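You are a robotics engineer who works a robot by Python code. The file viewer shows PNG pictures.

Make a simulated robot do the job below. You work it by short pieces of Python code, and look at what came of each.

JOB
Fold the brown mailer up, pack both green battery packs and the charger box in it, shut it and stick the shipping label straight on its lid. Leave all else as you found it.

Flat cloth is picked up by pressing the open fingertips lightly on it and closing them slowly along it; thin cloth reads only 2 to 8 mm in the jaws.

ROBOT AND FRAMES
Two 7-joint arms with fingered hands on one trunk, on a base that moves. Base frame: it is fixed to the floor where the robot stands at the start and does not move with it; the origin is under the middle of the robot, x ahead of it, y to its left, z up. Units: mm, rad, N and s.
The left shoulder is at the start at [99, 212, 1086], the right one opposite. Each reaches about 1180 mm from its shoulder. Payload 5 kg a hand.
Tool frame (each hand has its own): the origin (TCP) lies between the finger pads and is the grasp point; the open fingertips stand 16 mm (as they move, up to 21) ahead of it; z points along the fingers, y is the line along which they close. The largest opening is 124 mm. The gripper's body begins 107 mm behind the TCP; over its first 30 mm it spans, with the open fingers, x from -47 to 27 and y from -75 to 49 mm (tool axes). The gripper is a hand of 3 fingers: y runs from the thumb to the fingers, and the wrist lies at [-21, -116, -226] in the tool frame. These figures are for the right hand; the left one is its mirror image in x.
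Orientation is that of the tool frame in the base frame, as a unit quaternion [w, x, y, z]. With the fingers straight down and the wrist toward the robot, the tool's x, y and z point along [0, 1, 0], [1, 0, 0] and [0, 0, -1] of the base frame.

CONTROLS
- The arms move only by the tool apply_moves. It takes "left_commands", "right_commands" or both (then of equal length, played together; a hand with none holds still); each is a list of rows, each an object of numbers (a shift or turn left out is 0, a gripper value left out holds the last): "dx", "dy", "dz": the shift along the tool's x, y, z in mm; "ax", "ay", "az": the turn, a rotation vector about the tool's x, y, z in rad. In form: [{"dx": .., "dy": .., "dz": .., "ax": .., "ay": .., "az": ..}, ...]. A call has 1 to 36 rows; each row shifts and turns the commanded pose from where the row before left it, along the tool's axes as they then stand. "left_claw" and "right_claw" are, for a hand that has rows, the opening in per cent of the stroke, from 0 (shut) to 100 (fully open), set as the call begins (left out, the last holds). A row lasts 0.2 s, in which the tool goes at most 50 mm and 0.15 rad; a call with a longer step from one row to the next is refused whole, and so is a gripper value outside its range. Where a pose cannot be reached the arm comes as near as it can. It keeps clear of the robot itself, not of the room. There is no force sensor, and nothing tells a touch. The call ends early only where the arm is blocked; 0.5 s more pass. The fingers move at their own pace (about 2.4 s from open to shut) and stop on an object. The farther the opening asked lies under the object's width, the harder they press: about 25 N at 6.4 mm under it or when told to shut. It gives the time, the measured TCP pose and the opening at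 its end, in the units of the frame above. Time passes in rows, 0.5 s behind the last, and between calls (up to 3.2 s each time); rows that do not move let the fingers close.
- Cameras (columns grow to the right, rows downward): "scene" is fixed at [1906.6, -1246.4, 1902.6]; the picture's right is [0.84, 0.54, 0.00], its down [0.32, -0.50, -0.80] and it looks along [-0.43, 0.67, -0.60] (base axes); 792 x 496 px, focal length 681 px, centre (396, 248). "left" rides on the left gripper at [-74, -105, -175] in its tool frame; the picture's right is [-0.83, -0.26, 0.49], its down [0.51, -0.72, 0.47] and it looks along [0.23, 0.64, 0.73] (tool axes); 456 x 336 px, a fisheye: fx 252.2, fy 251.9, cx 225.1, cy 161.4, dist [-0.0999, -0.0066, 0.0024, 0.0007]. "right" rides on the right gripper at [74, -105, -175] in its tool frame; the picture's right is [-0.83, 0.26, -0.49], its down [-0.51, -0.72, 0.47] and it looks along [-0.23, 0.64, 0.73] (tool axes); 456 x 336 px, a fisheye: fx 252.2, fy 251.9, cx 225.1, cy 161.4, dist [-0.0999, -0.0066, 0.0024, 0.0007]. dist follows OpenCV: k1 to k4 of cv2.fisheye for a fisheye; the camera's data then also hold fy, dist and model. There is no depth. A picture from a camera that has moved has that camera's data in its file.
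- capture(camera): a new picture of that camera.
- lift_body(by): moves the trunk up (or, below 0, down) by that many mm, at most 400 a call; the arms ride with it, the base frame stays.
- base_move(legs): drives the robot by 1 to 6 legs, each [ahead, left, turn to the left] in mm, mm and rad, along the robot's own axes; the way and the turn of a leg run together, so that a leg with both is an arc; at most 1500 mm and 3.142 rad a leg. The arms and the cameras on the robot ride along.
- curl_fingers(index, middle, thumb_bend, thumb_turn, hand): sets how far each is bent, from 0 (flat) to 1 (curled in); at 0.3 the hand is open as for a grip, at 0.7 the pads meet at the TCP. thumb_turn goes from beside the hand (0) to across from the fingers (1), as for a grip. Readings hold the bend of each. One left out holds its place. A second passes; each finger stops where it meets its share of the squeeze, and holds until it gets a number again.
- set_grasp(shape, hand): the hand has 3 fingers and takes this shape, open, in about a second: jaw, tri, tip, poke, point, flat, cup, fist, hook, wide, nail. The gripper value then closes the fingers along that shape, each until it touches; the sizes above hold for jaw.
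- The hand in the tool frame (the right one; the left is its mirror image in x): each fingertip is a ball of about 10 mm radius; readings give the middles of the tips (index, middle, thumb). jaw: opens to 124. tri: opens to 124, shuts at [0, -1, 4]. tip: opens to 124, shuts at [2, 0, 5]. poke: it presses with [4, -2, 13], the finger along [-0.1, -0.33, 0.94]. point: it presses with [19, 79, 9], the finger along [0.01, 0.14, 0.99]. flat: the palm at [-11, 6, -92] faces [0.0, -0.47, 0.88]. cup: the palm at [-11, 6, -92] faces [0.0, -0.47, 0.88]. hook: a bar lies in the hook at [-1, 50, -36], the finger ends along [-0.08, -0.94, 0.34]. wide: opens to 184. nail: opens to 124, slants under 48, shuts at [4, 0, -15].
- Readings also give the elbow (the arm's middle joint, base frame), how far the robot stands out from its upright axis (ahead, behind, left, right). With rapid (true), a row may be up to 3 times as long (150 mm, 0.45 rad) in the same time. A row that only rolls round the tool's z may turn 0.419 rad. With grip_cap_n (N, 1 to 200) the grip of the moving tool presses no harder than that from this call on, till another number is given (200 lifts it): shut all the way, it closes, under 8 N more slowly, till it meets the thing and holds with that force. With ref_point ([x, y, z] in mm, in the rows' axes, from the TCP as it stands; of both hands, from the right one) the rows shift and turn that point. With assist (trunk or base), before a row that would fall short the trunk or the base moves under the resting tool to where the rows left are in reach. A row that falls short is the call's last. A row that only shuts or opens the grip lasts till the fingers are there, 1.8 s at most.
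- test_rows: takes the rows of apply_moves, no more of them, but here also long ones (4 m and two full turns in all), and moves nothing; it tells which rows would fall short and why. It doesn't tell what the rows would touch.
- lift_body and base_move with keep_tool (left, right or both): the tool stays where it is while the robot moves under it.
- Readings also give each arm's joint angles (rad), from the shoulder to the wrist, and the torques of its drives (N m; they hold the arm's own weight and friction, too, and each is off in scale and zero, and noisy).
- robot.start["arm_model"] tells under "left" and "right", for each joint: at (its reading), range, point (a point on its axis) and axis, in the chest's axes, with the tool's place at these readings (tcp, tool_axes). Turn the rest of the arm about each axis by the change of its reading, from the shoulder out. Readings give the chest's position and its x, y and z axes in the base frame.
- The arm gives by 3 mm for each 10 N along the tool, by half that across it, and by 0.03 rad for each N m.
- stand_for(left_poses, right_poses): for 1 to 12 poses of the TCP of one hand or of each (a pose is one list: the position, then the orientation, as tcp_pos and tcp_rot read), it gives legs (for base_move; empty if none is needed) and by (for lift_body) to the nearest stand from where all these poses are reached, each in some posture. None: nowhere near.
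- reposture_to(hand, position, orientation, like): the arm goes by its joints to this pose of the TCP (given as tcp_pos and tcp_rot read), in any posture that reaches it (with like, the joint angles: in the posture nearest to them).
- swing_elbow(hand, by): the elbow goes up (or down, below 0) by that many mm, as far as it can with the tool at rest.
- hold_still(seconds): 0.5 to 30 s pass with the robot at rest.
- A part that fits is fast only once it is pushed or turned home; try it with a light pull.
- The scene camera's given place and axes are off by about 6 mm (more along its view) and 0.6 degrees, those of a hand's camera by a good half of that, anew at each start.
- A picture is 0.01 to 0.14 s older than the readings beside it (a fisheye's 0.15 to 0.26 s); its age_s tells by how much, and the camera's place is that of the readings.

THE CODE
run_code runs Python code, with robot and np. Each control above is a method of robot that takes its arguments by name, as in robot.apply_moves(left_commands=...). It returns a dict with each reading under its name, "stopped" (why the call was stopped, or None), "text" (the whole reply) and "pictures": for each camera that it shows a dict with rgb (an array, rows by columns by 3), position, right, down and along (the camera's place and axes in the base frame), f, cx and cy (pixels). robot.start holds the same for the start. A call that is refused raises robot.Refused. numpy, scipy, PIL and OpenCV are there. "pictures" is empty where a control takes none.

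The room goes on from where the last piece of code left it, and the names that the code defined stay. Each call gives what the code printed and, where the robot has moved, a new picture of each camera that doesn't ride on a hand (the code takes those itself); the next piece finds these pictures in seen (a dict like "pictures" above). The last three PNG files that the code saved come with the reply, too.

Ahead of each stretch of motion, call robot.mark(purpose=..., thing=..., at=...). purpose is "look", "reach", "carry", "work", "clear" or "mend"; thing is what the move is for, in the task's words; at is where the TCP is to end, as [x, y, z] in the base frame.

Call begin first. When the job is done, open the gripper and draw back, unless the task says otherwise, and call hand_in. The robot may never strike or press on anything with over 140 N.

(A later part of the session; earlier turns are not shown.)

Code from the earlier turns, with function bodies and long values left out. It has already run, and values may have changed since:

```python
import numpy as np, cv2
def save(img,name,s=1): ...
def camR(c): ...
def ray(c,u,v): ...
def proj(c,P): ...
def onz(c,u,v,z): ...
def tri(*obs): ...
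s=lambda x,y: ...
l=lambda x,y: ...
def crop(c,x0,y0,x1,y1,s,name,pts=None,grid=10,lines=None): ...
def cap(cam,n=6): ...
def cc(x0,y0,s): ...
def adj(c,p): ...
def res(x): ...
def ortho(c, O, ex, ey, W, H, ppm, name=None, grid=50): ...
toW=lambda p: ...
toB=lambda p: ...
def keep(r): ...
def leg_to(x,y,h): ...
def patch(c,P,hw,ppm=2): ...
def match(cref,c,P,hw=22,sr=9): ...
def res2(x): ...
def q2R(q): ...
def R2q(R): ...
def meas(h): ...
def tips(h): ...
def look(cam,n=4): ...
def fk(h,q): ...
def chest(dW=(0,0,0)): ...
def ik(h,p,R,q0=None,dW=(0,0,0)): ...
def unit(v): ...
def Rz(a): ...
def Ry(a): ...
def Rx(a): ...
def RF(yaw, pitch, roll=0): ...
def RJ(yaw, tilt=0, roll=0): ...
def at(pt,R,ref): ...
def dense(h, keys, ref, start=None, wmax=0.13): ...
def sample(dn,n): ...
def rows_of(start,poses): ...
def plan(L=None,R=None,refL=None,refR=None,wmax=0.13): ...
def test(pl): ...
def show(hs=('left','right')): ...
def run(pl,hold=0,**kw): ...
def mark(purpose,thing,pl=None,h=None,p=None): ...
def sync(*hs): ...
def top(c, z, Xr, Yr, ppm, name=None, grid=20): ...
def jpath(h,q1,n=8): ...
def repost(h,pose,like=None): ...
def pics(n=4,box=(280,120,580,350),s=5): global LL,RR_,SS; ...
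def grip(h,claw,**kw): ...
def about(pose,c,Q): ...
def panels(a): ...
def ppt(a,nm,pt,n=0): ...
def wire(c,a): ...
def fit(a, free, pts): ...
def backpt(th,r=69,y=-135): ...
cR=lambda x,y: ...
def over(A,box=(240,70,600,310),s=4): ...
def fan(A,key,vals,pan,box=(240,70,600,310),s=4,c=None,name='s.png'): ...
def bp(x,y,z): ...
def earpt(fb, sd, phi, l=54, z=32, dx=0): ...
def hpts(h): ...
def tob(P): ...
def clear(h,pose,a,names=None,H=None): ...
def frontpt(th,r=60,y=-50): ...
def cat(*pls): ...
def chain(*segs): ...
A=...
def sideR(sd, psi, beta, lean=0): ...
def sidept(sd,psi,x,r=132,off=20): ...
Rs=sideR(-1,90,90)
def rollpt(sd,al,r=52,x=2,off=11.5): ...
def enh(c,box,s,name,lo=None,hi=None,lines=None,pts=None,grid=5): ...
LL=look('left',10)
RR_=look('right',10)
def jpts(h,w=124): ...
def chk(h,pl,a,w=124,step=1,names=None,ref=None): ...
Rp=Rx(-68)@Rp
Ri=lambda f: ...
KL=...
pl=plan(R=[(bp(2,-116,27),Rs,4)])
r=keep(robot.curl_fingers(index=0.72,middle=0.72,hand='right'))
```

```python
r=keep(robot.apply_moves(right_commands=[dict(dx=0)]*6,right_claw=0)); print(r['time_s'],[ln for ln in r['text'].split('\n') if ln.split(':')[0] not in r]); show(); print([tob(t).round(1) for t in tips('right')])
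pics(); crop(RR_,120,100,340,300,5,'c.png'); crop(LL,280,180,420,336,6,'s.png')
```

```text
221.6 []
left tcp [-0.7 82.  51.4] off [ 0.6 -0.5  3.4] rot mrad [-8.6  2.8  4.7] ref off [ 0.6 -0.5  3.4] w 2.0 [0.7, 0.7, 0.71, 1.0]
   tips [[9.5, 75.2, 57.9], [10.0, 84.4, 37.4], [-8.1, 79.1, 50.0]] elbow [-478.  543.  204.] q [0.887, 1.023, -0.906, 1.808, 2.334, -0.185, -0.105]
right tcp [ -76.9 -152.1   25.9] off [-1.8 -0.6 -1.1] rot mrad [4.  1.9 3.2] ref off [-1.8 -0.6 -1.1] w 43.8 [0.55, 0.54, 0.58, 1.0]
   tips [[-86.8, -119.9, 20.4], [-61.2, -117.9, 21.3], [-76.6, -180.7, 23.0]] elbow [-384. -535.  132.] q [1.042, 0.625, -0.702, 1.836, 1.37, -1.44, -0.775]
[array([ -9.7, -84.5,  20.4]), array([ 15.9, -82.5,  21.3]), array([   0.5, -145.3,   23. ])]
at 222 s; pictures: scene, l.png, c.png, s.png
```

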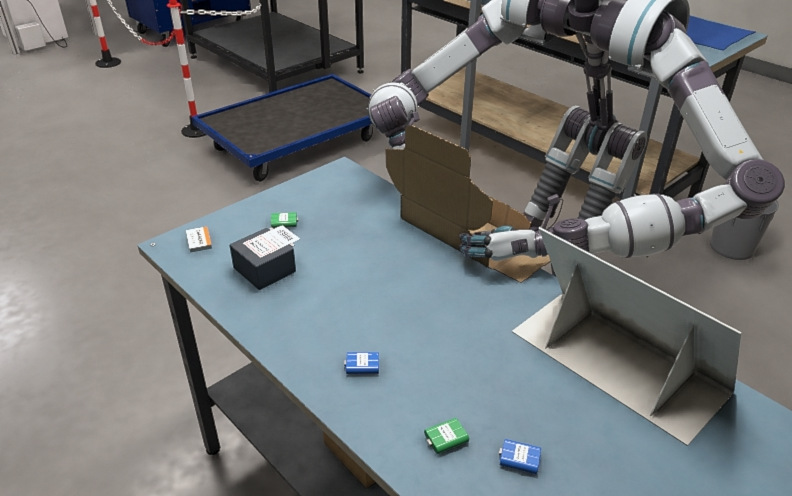

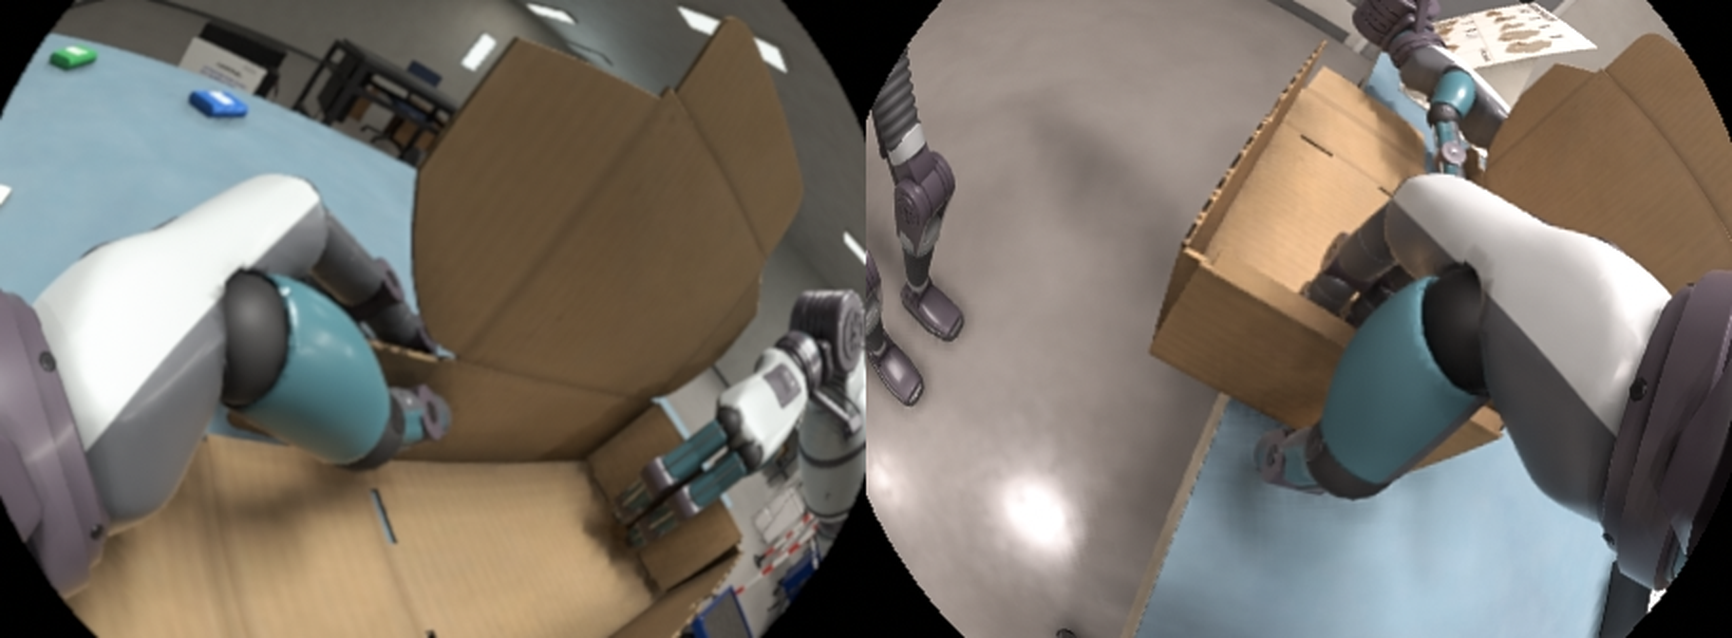

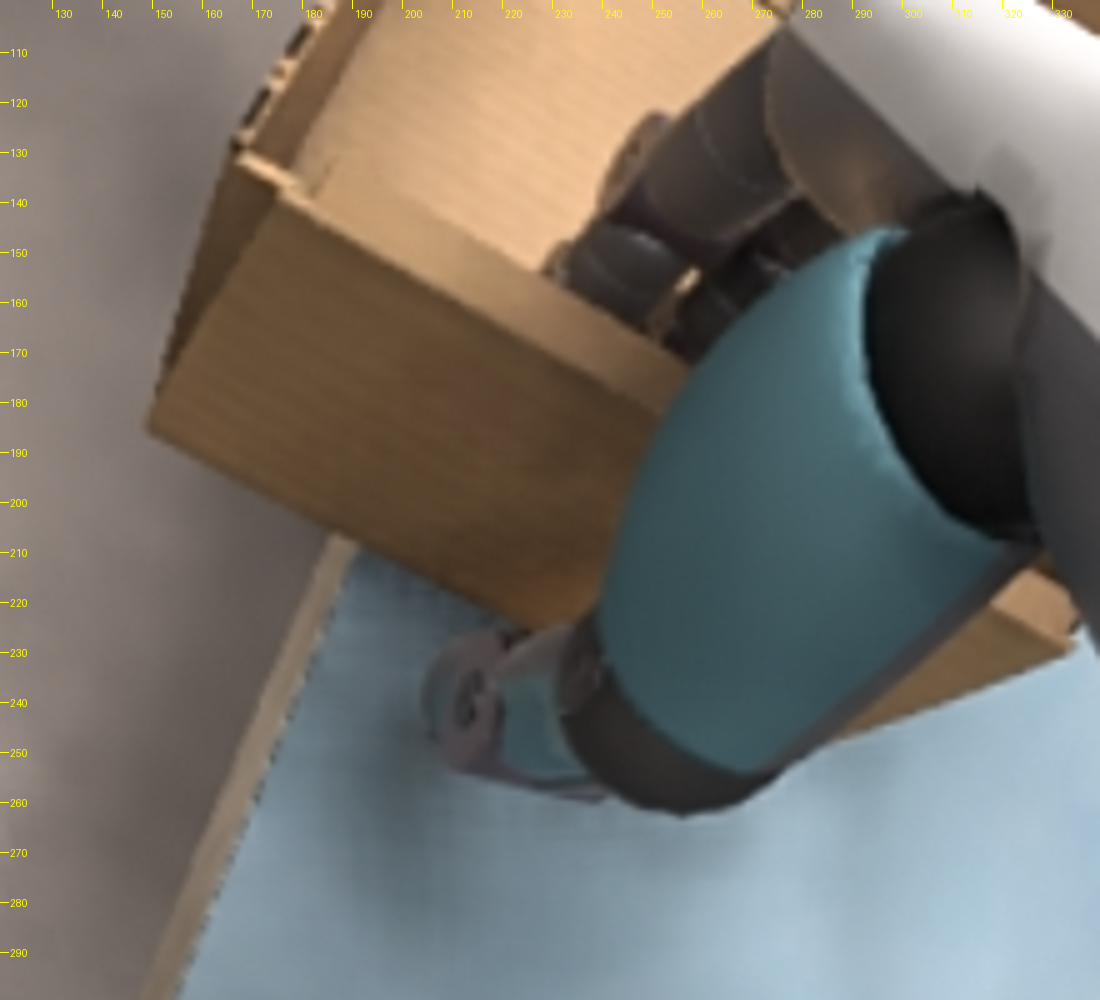

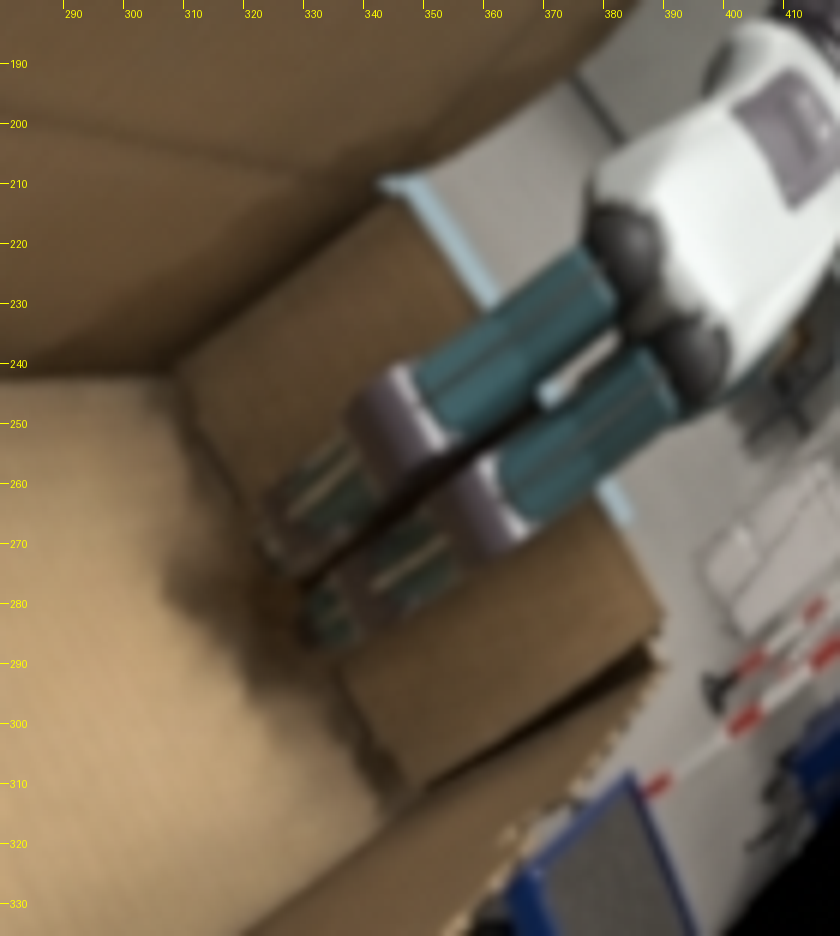

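```python
r=keep(robot.hold_still(seconds=1.5)); print(r['time_s'],[ln for ln in r['text'].split('\n') if ln.split(':')[0] not in r]); show(); print([tob(t).round(1) for t in tips('right')])
pics(); crop(RR_,120,100,340,300,5,'c.png'); crop(LL,280,180,420,336,6,'s.png')
```

```text
223.9 []
left tcp [ 0.  81.3 52. ] off [ 1.3 -1.2  4. ] rot mrad [-7.6  2.5  7.7] ref off [ 1.3 -1.2  4. ] w 1.7 [0.7, 0.7, 0.72, 1.0]
   tips [[10.3, 74.5, 58.5], [11.1, 83.4, 36.8], [-6.8, 77.7, 50.1]] elbow [-477.  543.  204.] q [0.885, 1.025, -0.902, 1.806, 2.335, -0.187, -0.105]
right tcp [ -77.2 -154.    25.7] off [-2.2 -2.6 -1.3] rot mrad [0.9 4.4 2. ] ref off [-2.2 -2.6 -1.3] w 18.3 [0.66, 0.64, 0.66, 1.0]
   tips [[-85.3, -136.0, 22.7], [-61.3, -134.5, 21.6], [-79.3, -162.1, 24.6]] elbow [-383. -540.  129.] q [1.042, 0.628, -0.702, 1.838, 1.37, -1.442, -0.775]
[array([  -8.3, -100.6,   22.7]), array([ 15.7, -99.1,  21.6]), array([  -2.3, -126.7,   24.6])]
at 224 s; pictures: scene, l.png, c.png, s.png
```

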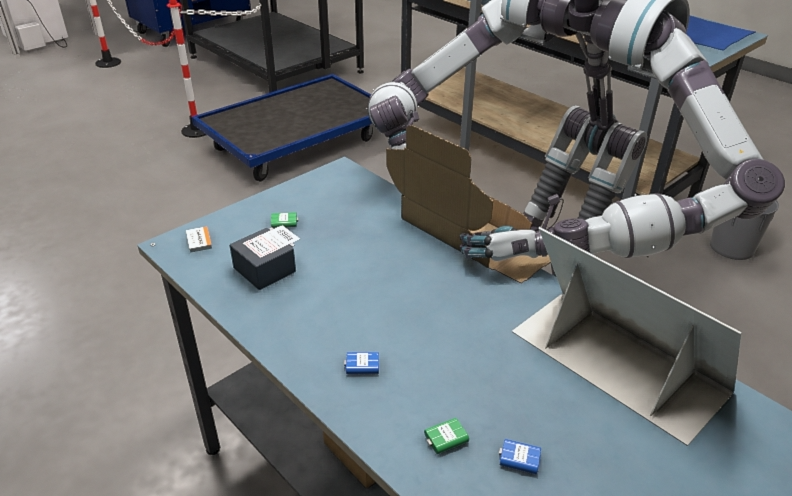

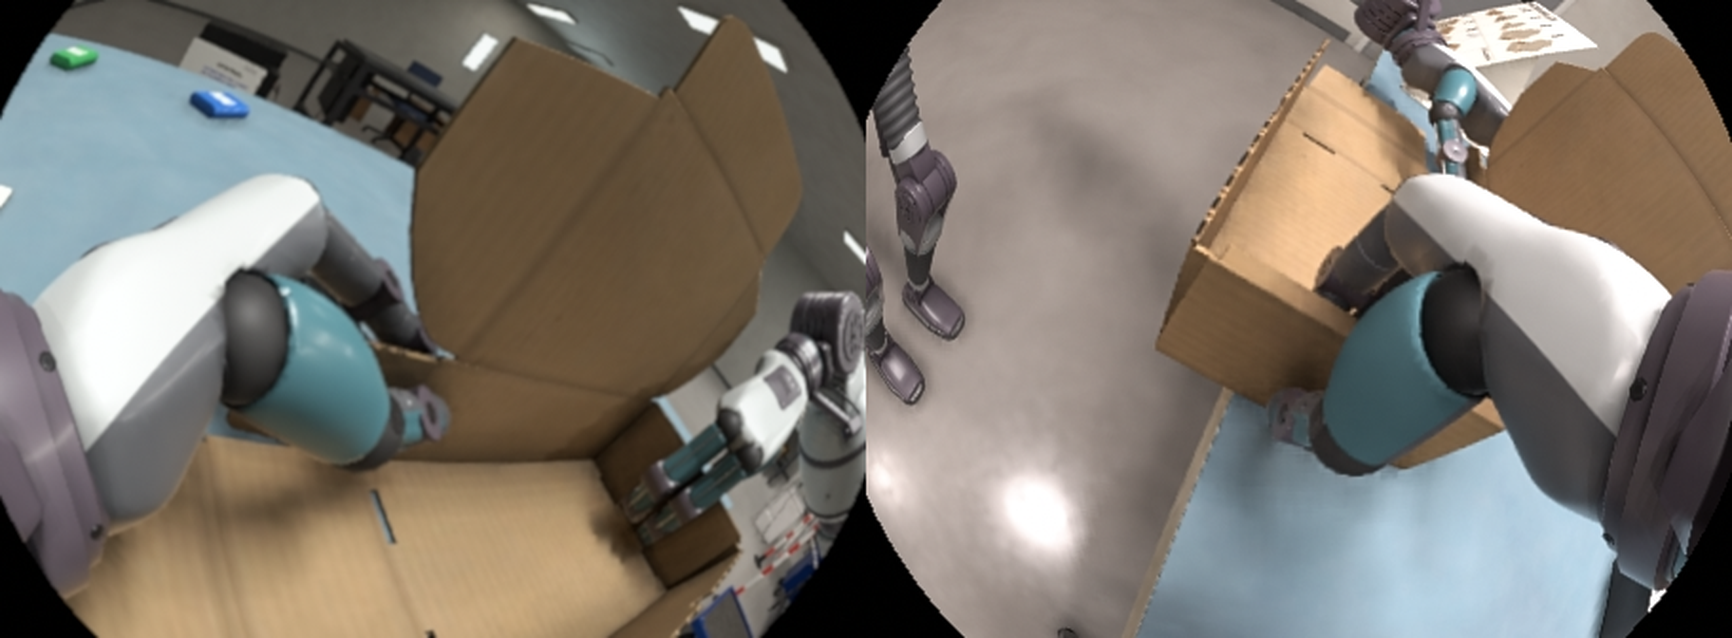

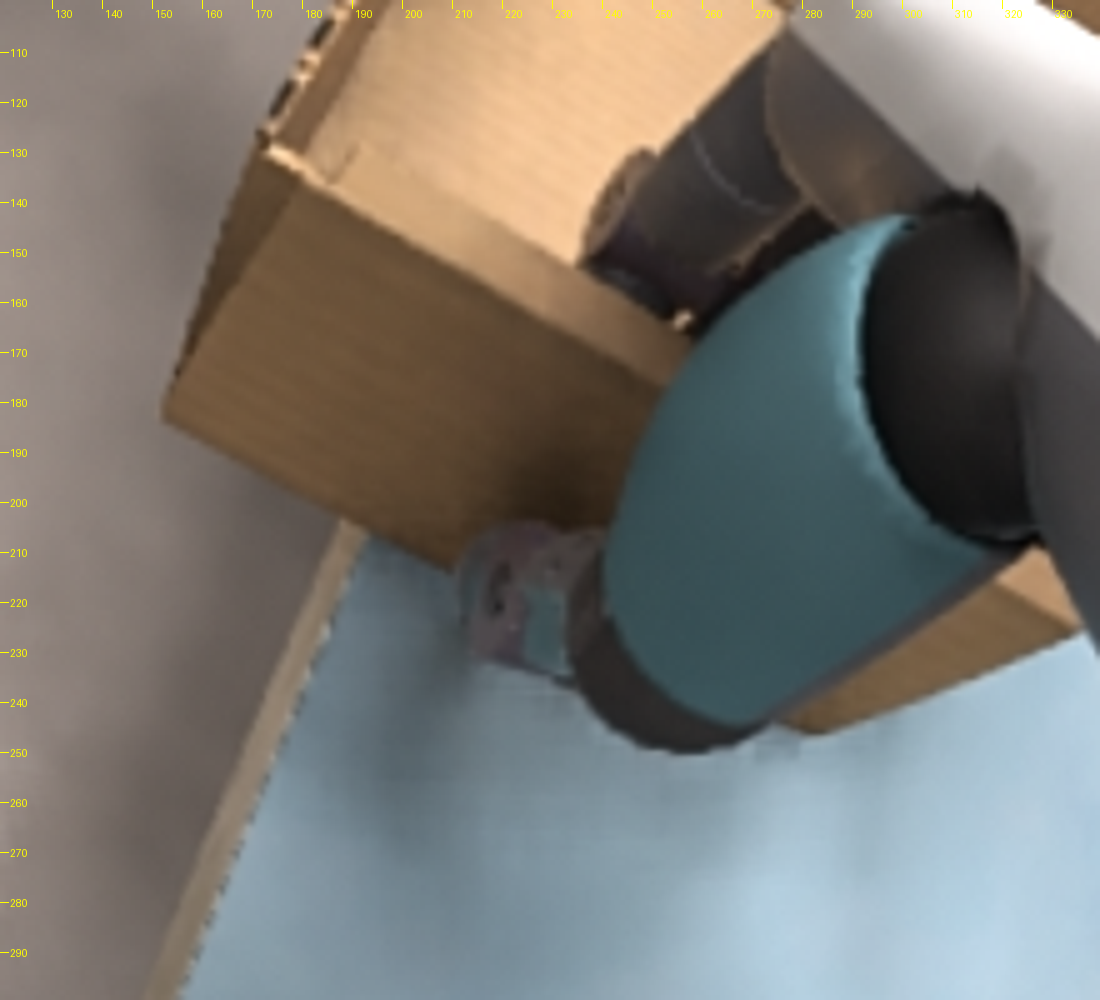

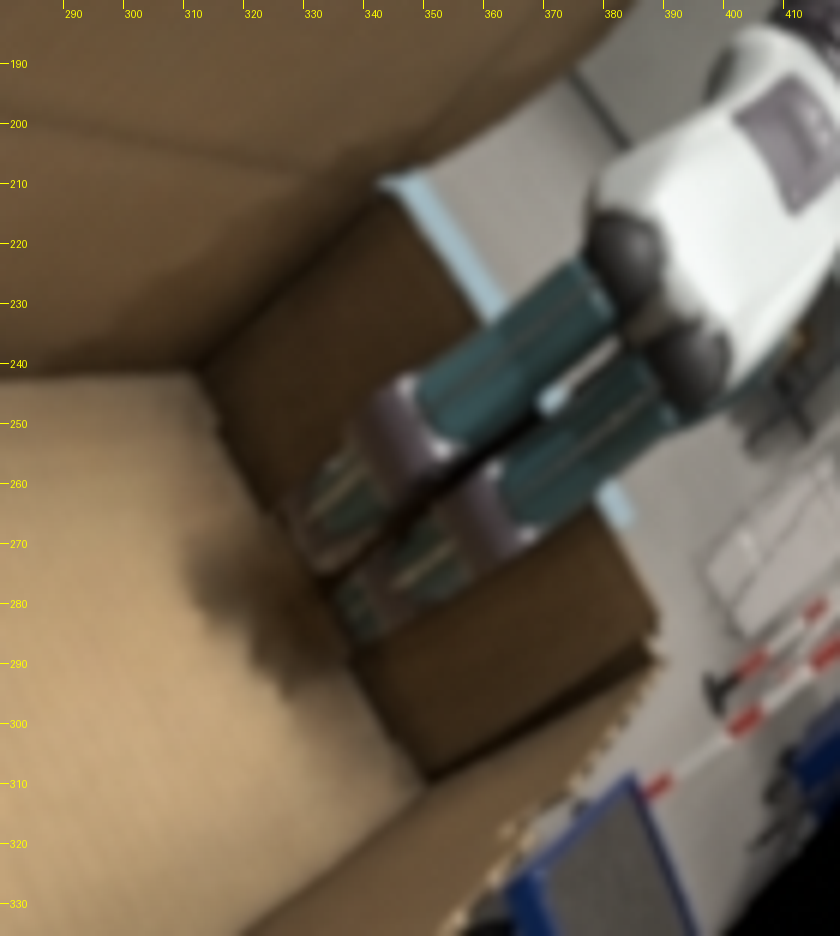

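```python
print(list(r.keys()))
LL=look('left',14); RR_=look('right',14); SS=look('scene',6)
enh(LL,(300,225,365,320),11,'s.png',lo=15,hi=150); enh(RR_,(160,110,230,170),15,'c.png',lo=70,hi=225)
over(dict(A,IR=180,F=88))
```

```text
['stopped', 'text', 'time_s', 'left_tcp_pos', 'left_tcp_rot', 'left_gripper_width', 'left_shape', 'left_bend', 'left_fingertips', 'left_joint angles', 'left_joint torques', 'left_elbow', 'right_tcp_pos', 'right_tcp_rot', 'right_gripper_width', 'right_shape', 'right_bend', 'right_fingertips', 'right_joint angles', 'right_joint torques', 'right_elbow', 'trunk travel left (down, up)', 'robot x, y, heading', 'stands out', 'chest position', 'chest axes', 'pictures']
at 224 s; pictures: c.png, s.png, l.png
```

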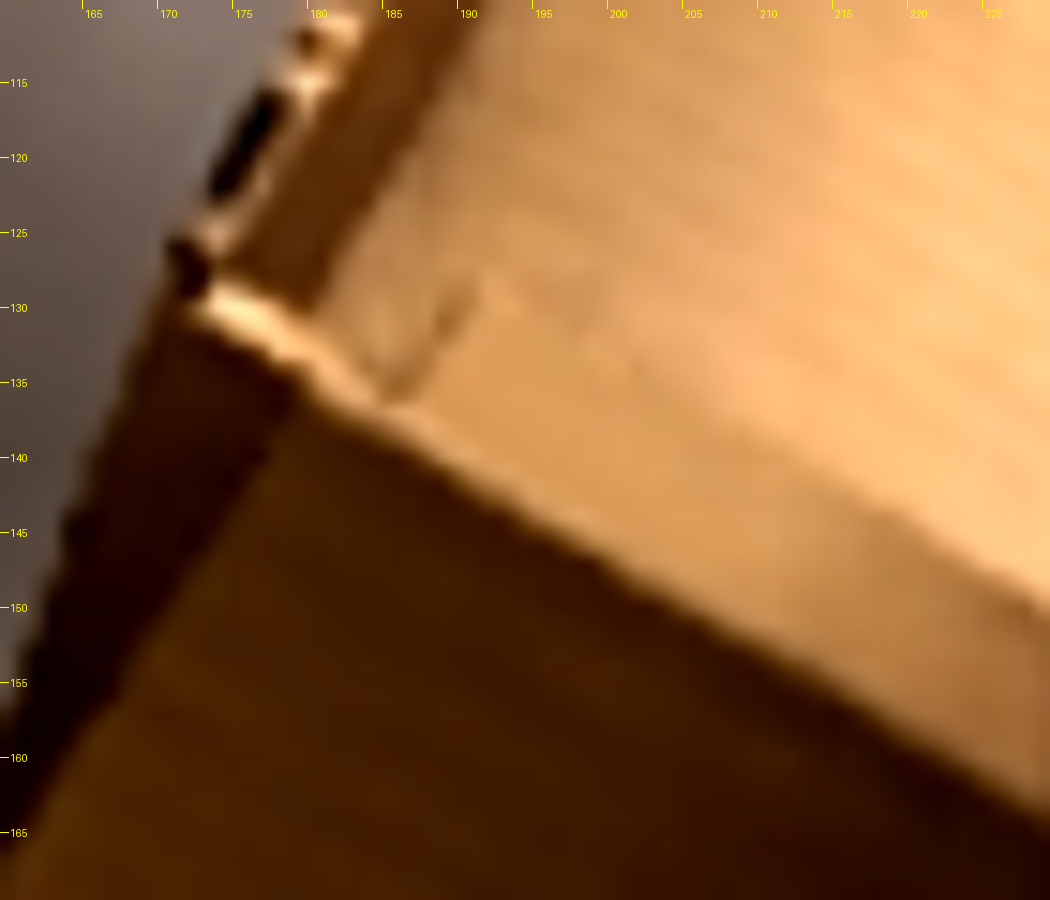

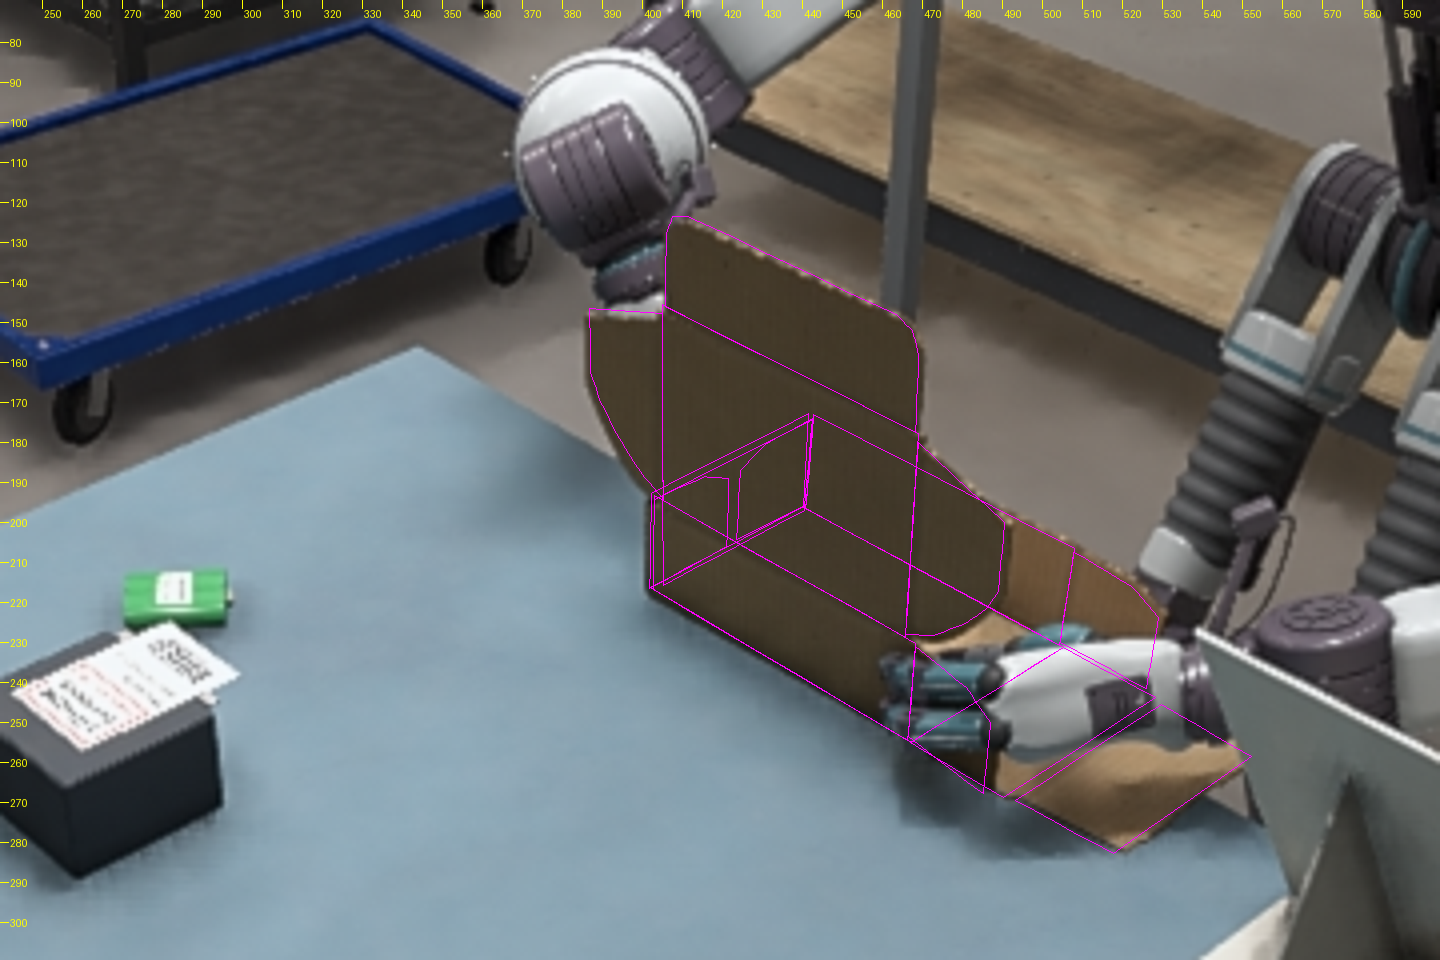

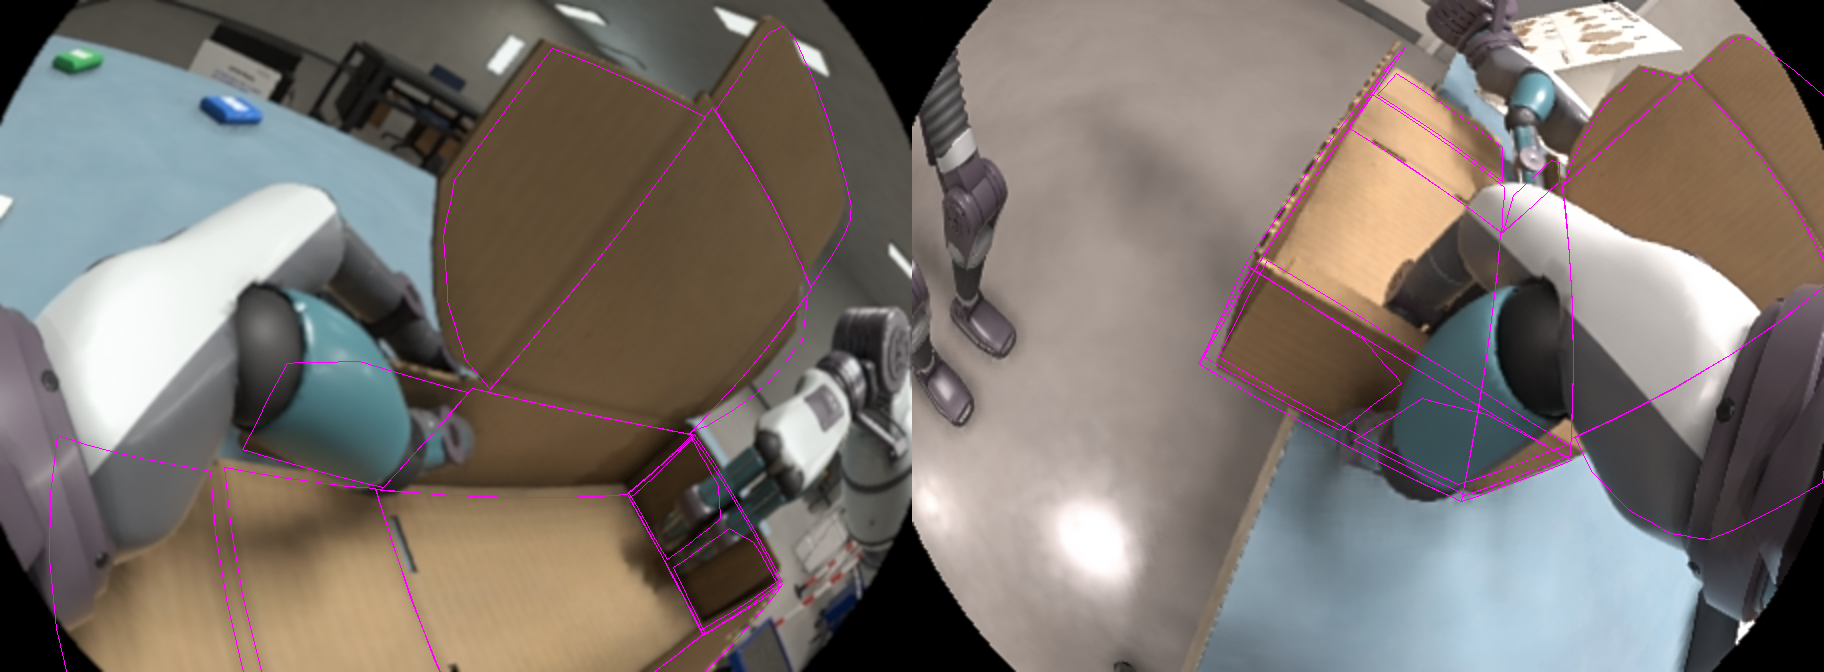

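```python
L0=LL; R0=RR_
pl=plan(R=[(bp(2,-114,36),Rs,2)]); mark('work','right side wall of the mailer: check that its tabs hold',pl); r=run(pl,right_claw=28); print([tob(t).round(1) for t in tips('right')])
LL=look('left',12); RR_=look('right',8)
enh(LL,(295,195,405,320),8,'s.png',lo=15,hi=150); enh(L0,(295,195,405,320),8,'c.png',lo=15,hi=150); crop(RR_,120,100,340,300,5,'l.png')
```

```text
t 226.0 rows 5
right tcp [ -77.5 -150.5   36.9] off [-2.4 -1.   0.9] rot mrad [2.5 3.2 0.4] ref off [-2.4 -1.   0.9] w 36.9 [0.58, 0.57, 0.58, 1.0]
   tips [[-87.0, -122.4, 32.1], [-62.5, -120.3, 32.7], [-77.0, -178.9, 33.8]] elbow [-384. -534.  133.] q [1.052, 0.625, -0.698, 1.847, 1.375, -1.45, -0.757]
[array([-10. , -87. ,  32.1]), array([ 14.5, -84.8,  32.7]), array([   0.1, -143.4,   33.8])]
at 226 s; pictures: scene, s.png, c.png, l.png
```

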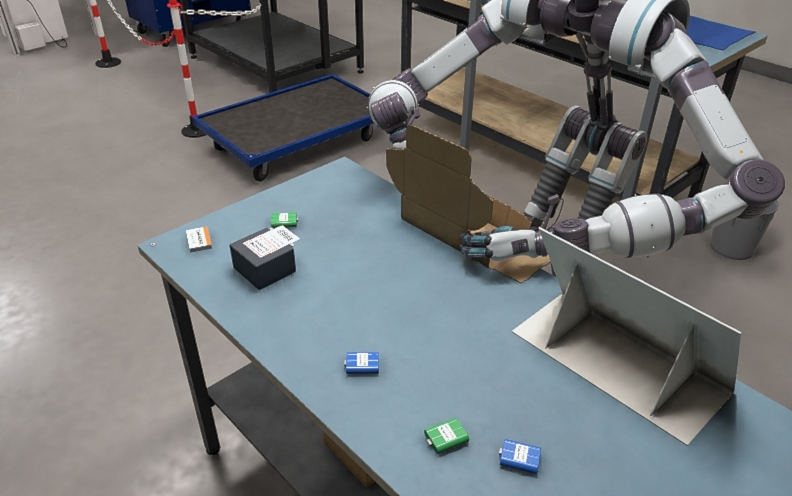

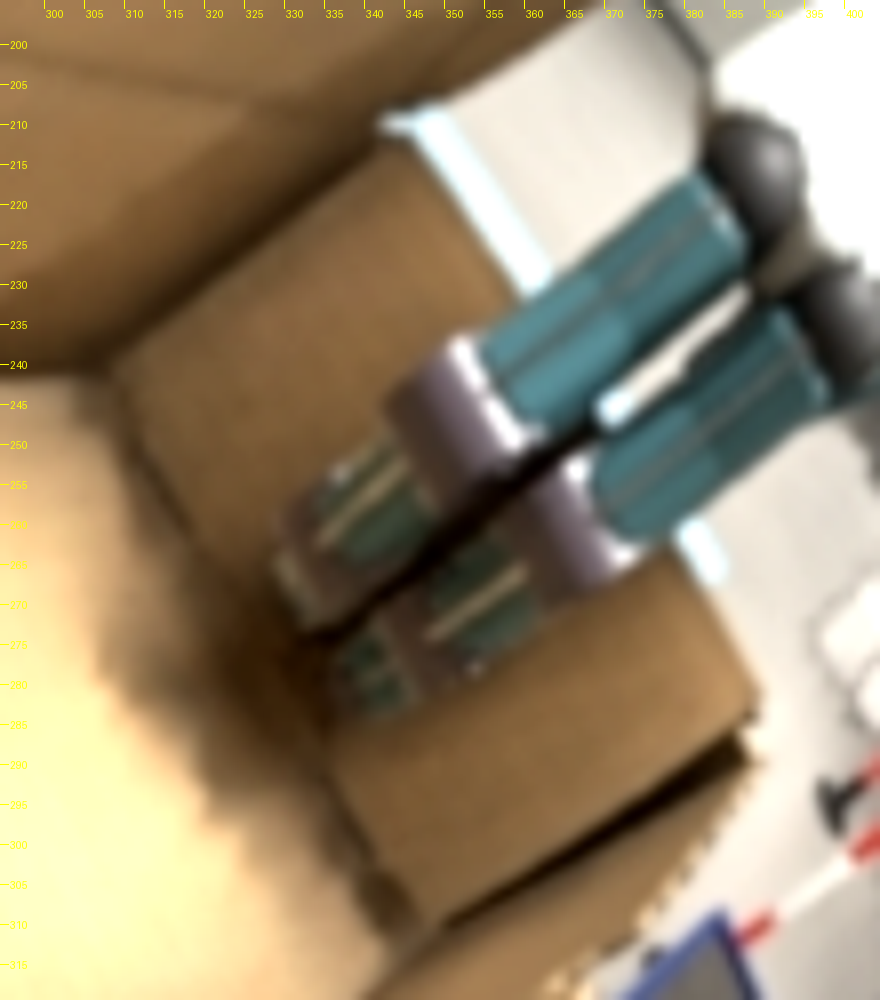

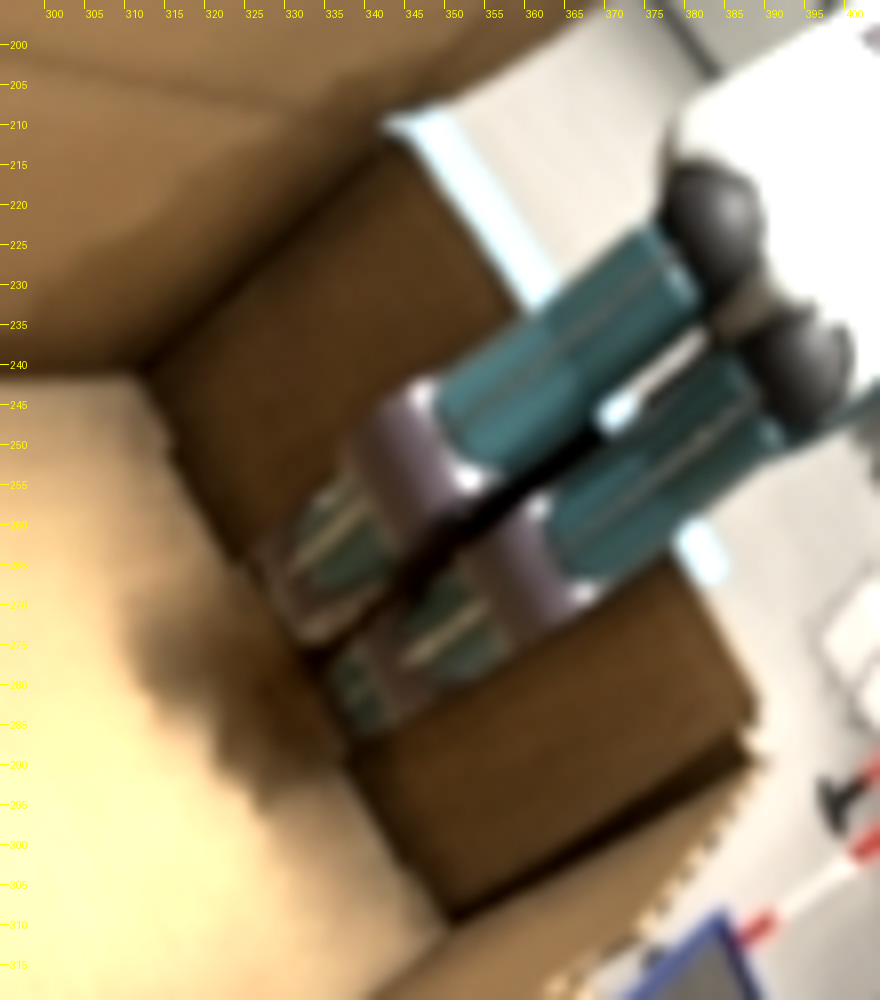

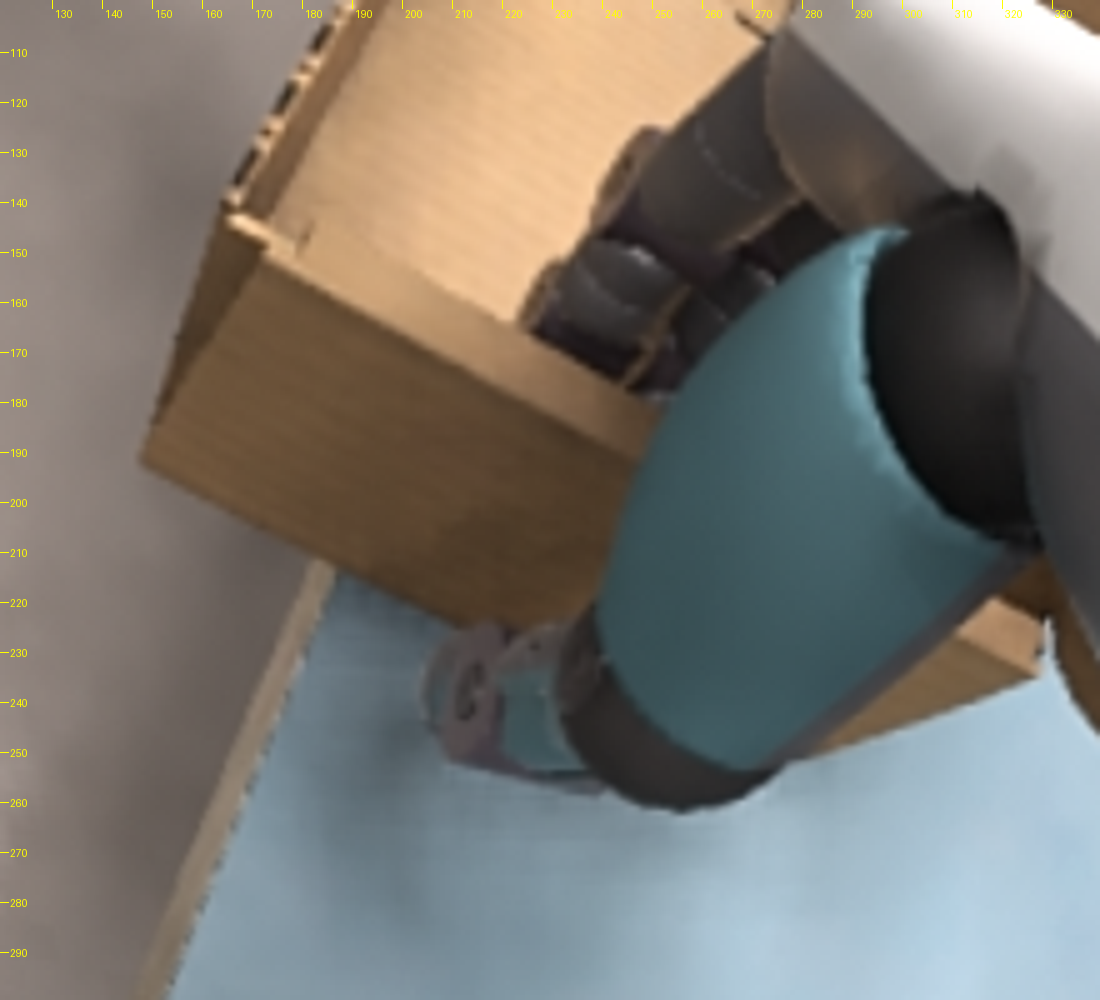

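```python
A.update(x=A['x']+3.6,y=A['y']+3.3,yaw=0.75,F=87,IR=165)
over(A)
def hh(pL,pR,wL=0,wR=8):
    PL,rL=jpts('left',wL); PR,rR=jpts('right',wR); PL=pL[0]+PL@pL[1].T; PR=pR[0]+PR@pR[1].T
    d=np.linalg.norm(PL[:,None]-PR[None],axis=2)-rL[:,None]-rR[None]; i,j=np.unravel_index(d.argmin(),d.shape); return round(d.min()),int(i),int(j)
CT={'left':np.array([3.5,10,4.5]),'right':np.array([-3.5,10,4.5])}
Yb=lambda:Rz(A['yaw'])
for xr,tr in ((-22,12),(-30,12),(-30,20)):
  pR=(bp(xr,-117,27),Yb()@Ry(-tr)@RJ(90))
  for xl,yaw,tl,ty in ((34,-90,25,0),(34,-80,25,0),(38,-75,30,5),(34,-80,30,8),(40,-70,30,0)):
    Rl=Yb()@Ry(-ty)@RJ(yaw,tl); pL=at(bp(xl,-113,90),Rl,CT['left']); c=clear('left',pL,dict(A,IR=180),['lid','tuck','DR','DL','B'],jpts('left',0))
    print(xr,tr,'|',xl,yaw,tl,ty,'hands',hh(pL,pR),min(c.items(),key=lambda kv:kv[1][0]))
```

```text
-22 12 | 34 -90 25 0 hands (13, 2, 13) ('tuck', (-29, 17))
-22 12 | 34 -80 25 0 hands (15, 2, 13) ('tuck', (8, 17))
-22 12 | 38 -75 30 5 hands (12, 2, 13) ('lid', (16, 4))
-22 12 | 34 -80 30 8 hands (4, 2, 13) ('lid', (20, 4))
-22 12 | 40 -70 30 0 hands (19, 9, 6) ('lid', (12, 6))
-30 12 | 34 -90 25 0 hands (20, 2, 13) ('tuck', (-29, 17))
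-30 12 | 34 -80 25 0 hands (23, 2, 13) ('tuck', (8, 17))
-30 12 | 38 -75 30 5 hands (19, 2, 13) ('lid', (16, 4))
-30 12 | 34 -80 30 8 hands (11, 2, 13) ('lid', (20, 4))
-30 12 | 40 -70 30 0 hands (26, 10, 7) ('lid', (12, 6))
-30 20 | 34 -90 25 0 hands (36, 2, 13) ('tuck', (-29, 17))
-30 20 | 34 -80 25 0 hands (36, 9, 6) ('tuck', (8, 17))
-30 20 | 38 -75 30 5 hands (33, 9, 6) ('lid', (16, 4))
-30 20 | 34 -80 30 8 hands (27, 2, 13) ('lid', (20, 4))
-30 20 | 40 -70 30 0 hands (33, 9, 6) ('lid', (12, 6))
at 226 s; pictures: s.png, l.png
```

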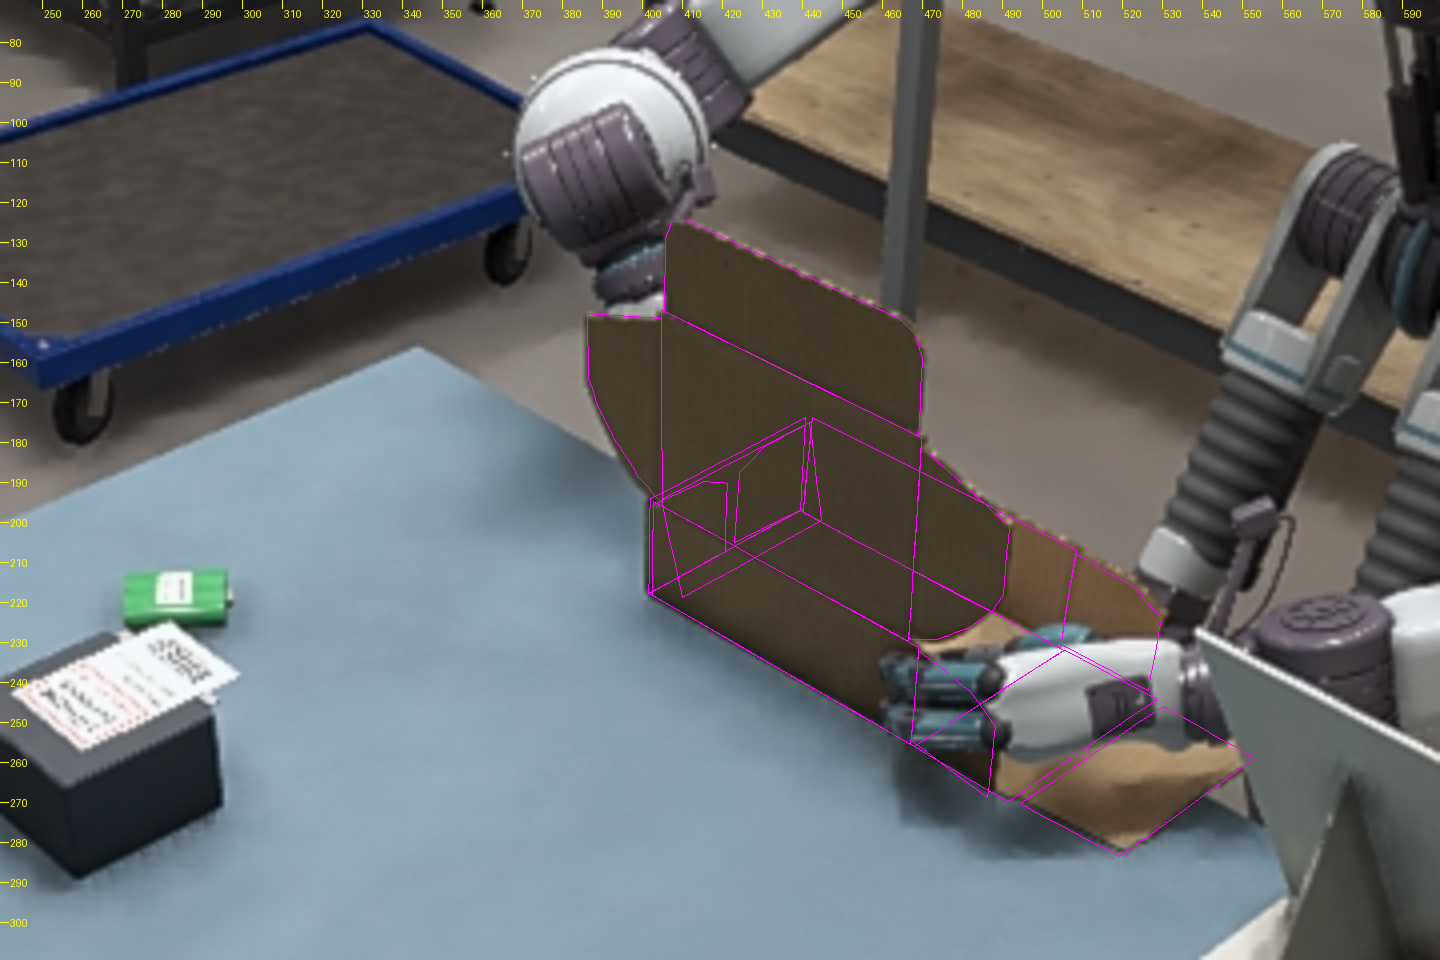

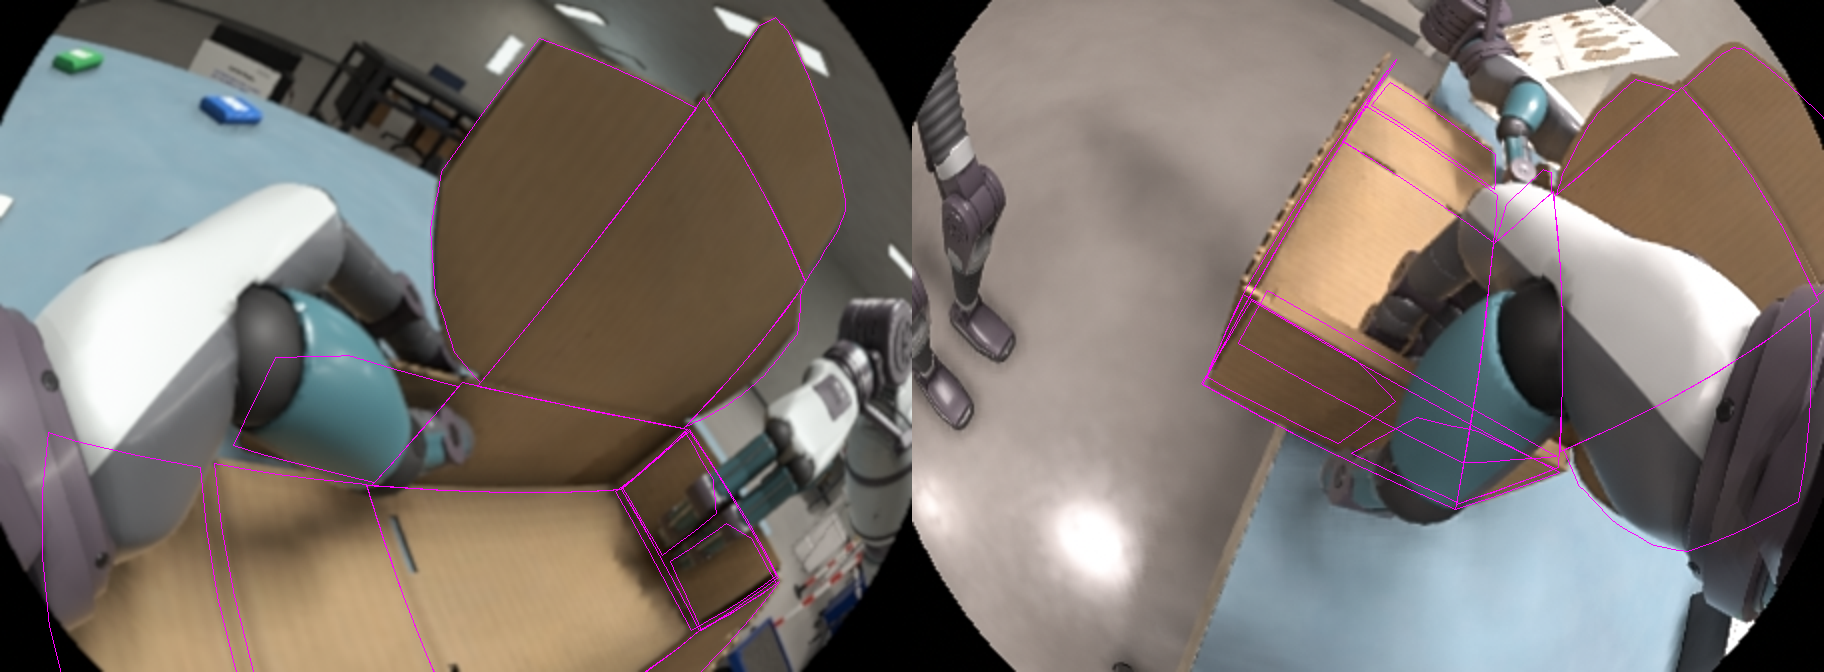

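```python
Rq=Yb()@Ry(-16)@RJ(90)
pl=plan(R=[(bp(-26,-116,28),Rq,7)]); mark('work','inner right side wall of the mailer',pl); r=run(pl)
r=keep(robot.apply_moves(right_commands=[dict(dx=0)]*10,right_claw=0)); print(r['time_s']); show(); print([tob(t).round(1) for t in tips('right')])
LL=look('left',6); RR_=look('right',6)
enh(LL,(295,195,425,330),7,'s.png',lo=15,hi=150); crop(RR_,120,100,340,300,5,'l.png')
```

```text
t 227.3 rows 4
right tcp [-100.6 -149.9   27.7] off [-2.8 -1.5 -0.3] rot mrad [ 3.   1.1 -1.4] ref off [-2.8 -1.5 -0.3] w 35.4 [0.59, 0.59, 0.58, 1.0]
   tips [[-108.5, -122.4, 21.2], [-85.4, -122.5, 27.0], [-99.0, -178.3, 24.9]] elbow [-441. -568.  122.] q [0.918, 0.712, -0.681, 2.063, 1.175, -1.258, -0.808]
230.6
left tcp [-0.1 84.1 52. ] off [1.2 1.6 4. ] rot mrad [-5.8  1.   8.8] ref off [1.2 1.6 4. ] w 2.4 [0.7, 0.7, 0.72, 1.0]
   tips [[10.2, 77.3, 58.5], [11.0, 86.3, 36.8], [-6.6, 81.8, 50.9]] elbow [-480.  543.  203.] q [0.883, 1.025, -0.899, 1.805, 2.335, -0.188, -0.106]
right tcp [-100.3 -151.9   27.4] off [-2.5 -3.5 -0.6] rot mrad [-0.9  6.2  0.9] ref off [-2.5 -3.5 -0.6] w 17.6 [0.67, 0.65, 0.74, 1.0]
   tips [[-108.3, -133.4, 22.2], [-84.4, -134.0, 29.2], [-102.0, -157.7, 26.4]] elbow [-437. -571.  122.] q [0.918, 0.716, -0.681, 2.061, 1.178, -1.262, -0.813]
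[array([ -36.3, -100.8,   22.2]), array([ -12.4, -101.7,   29.2]), array([ -30.4, -125.2,   26.4])]
at 231 s; pictures: scene, s.png, l.png
```

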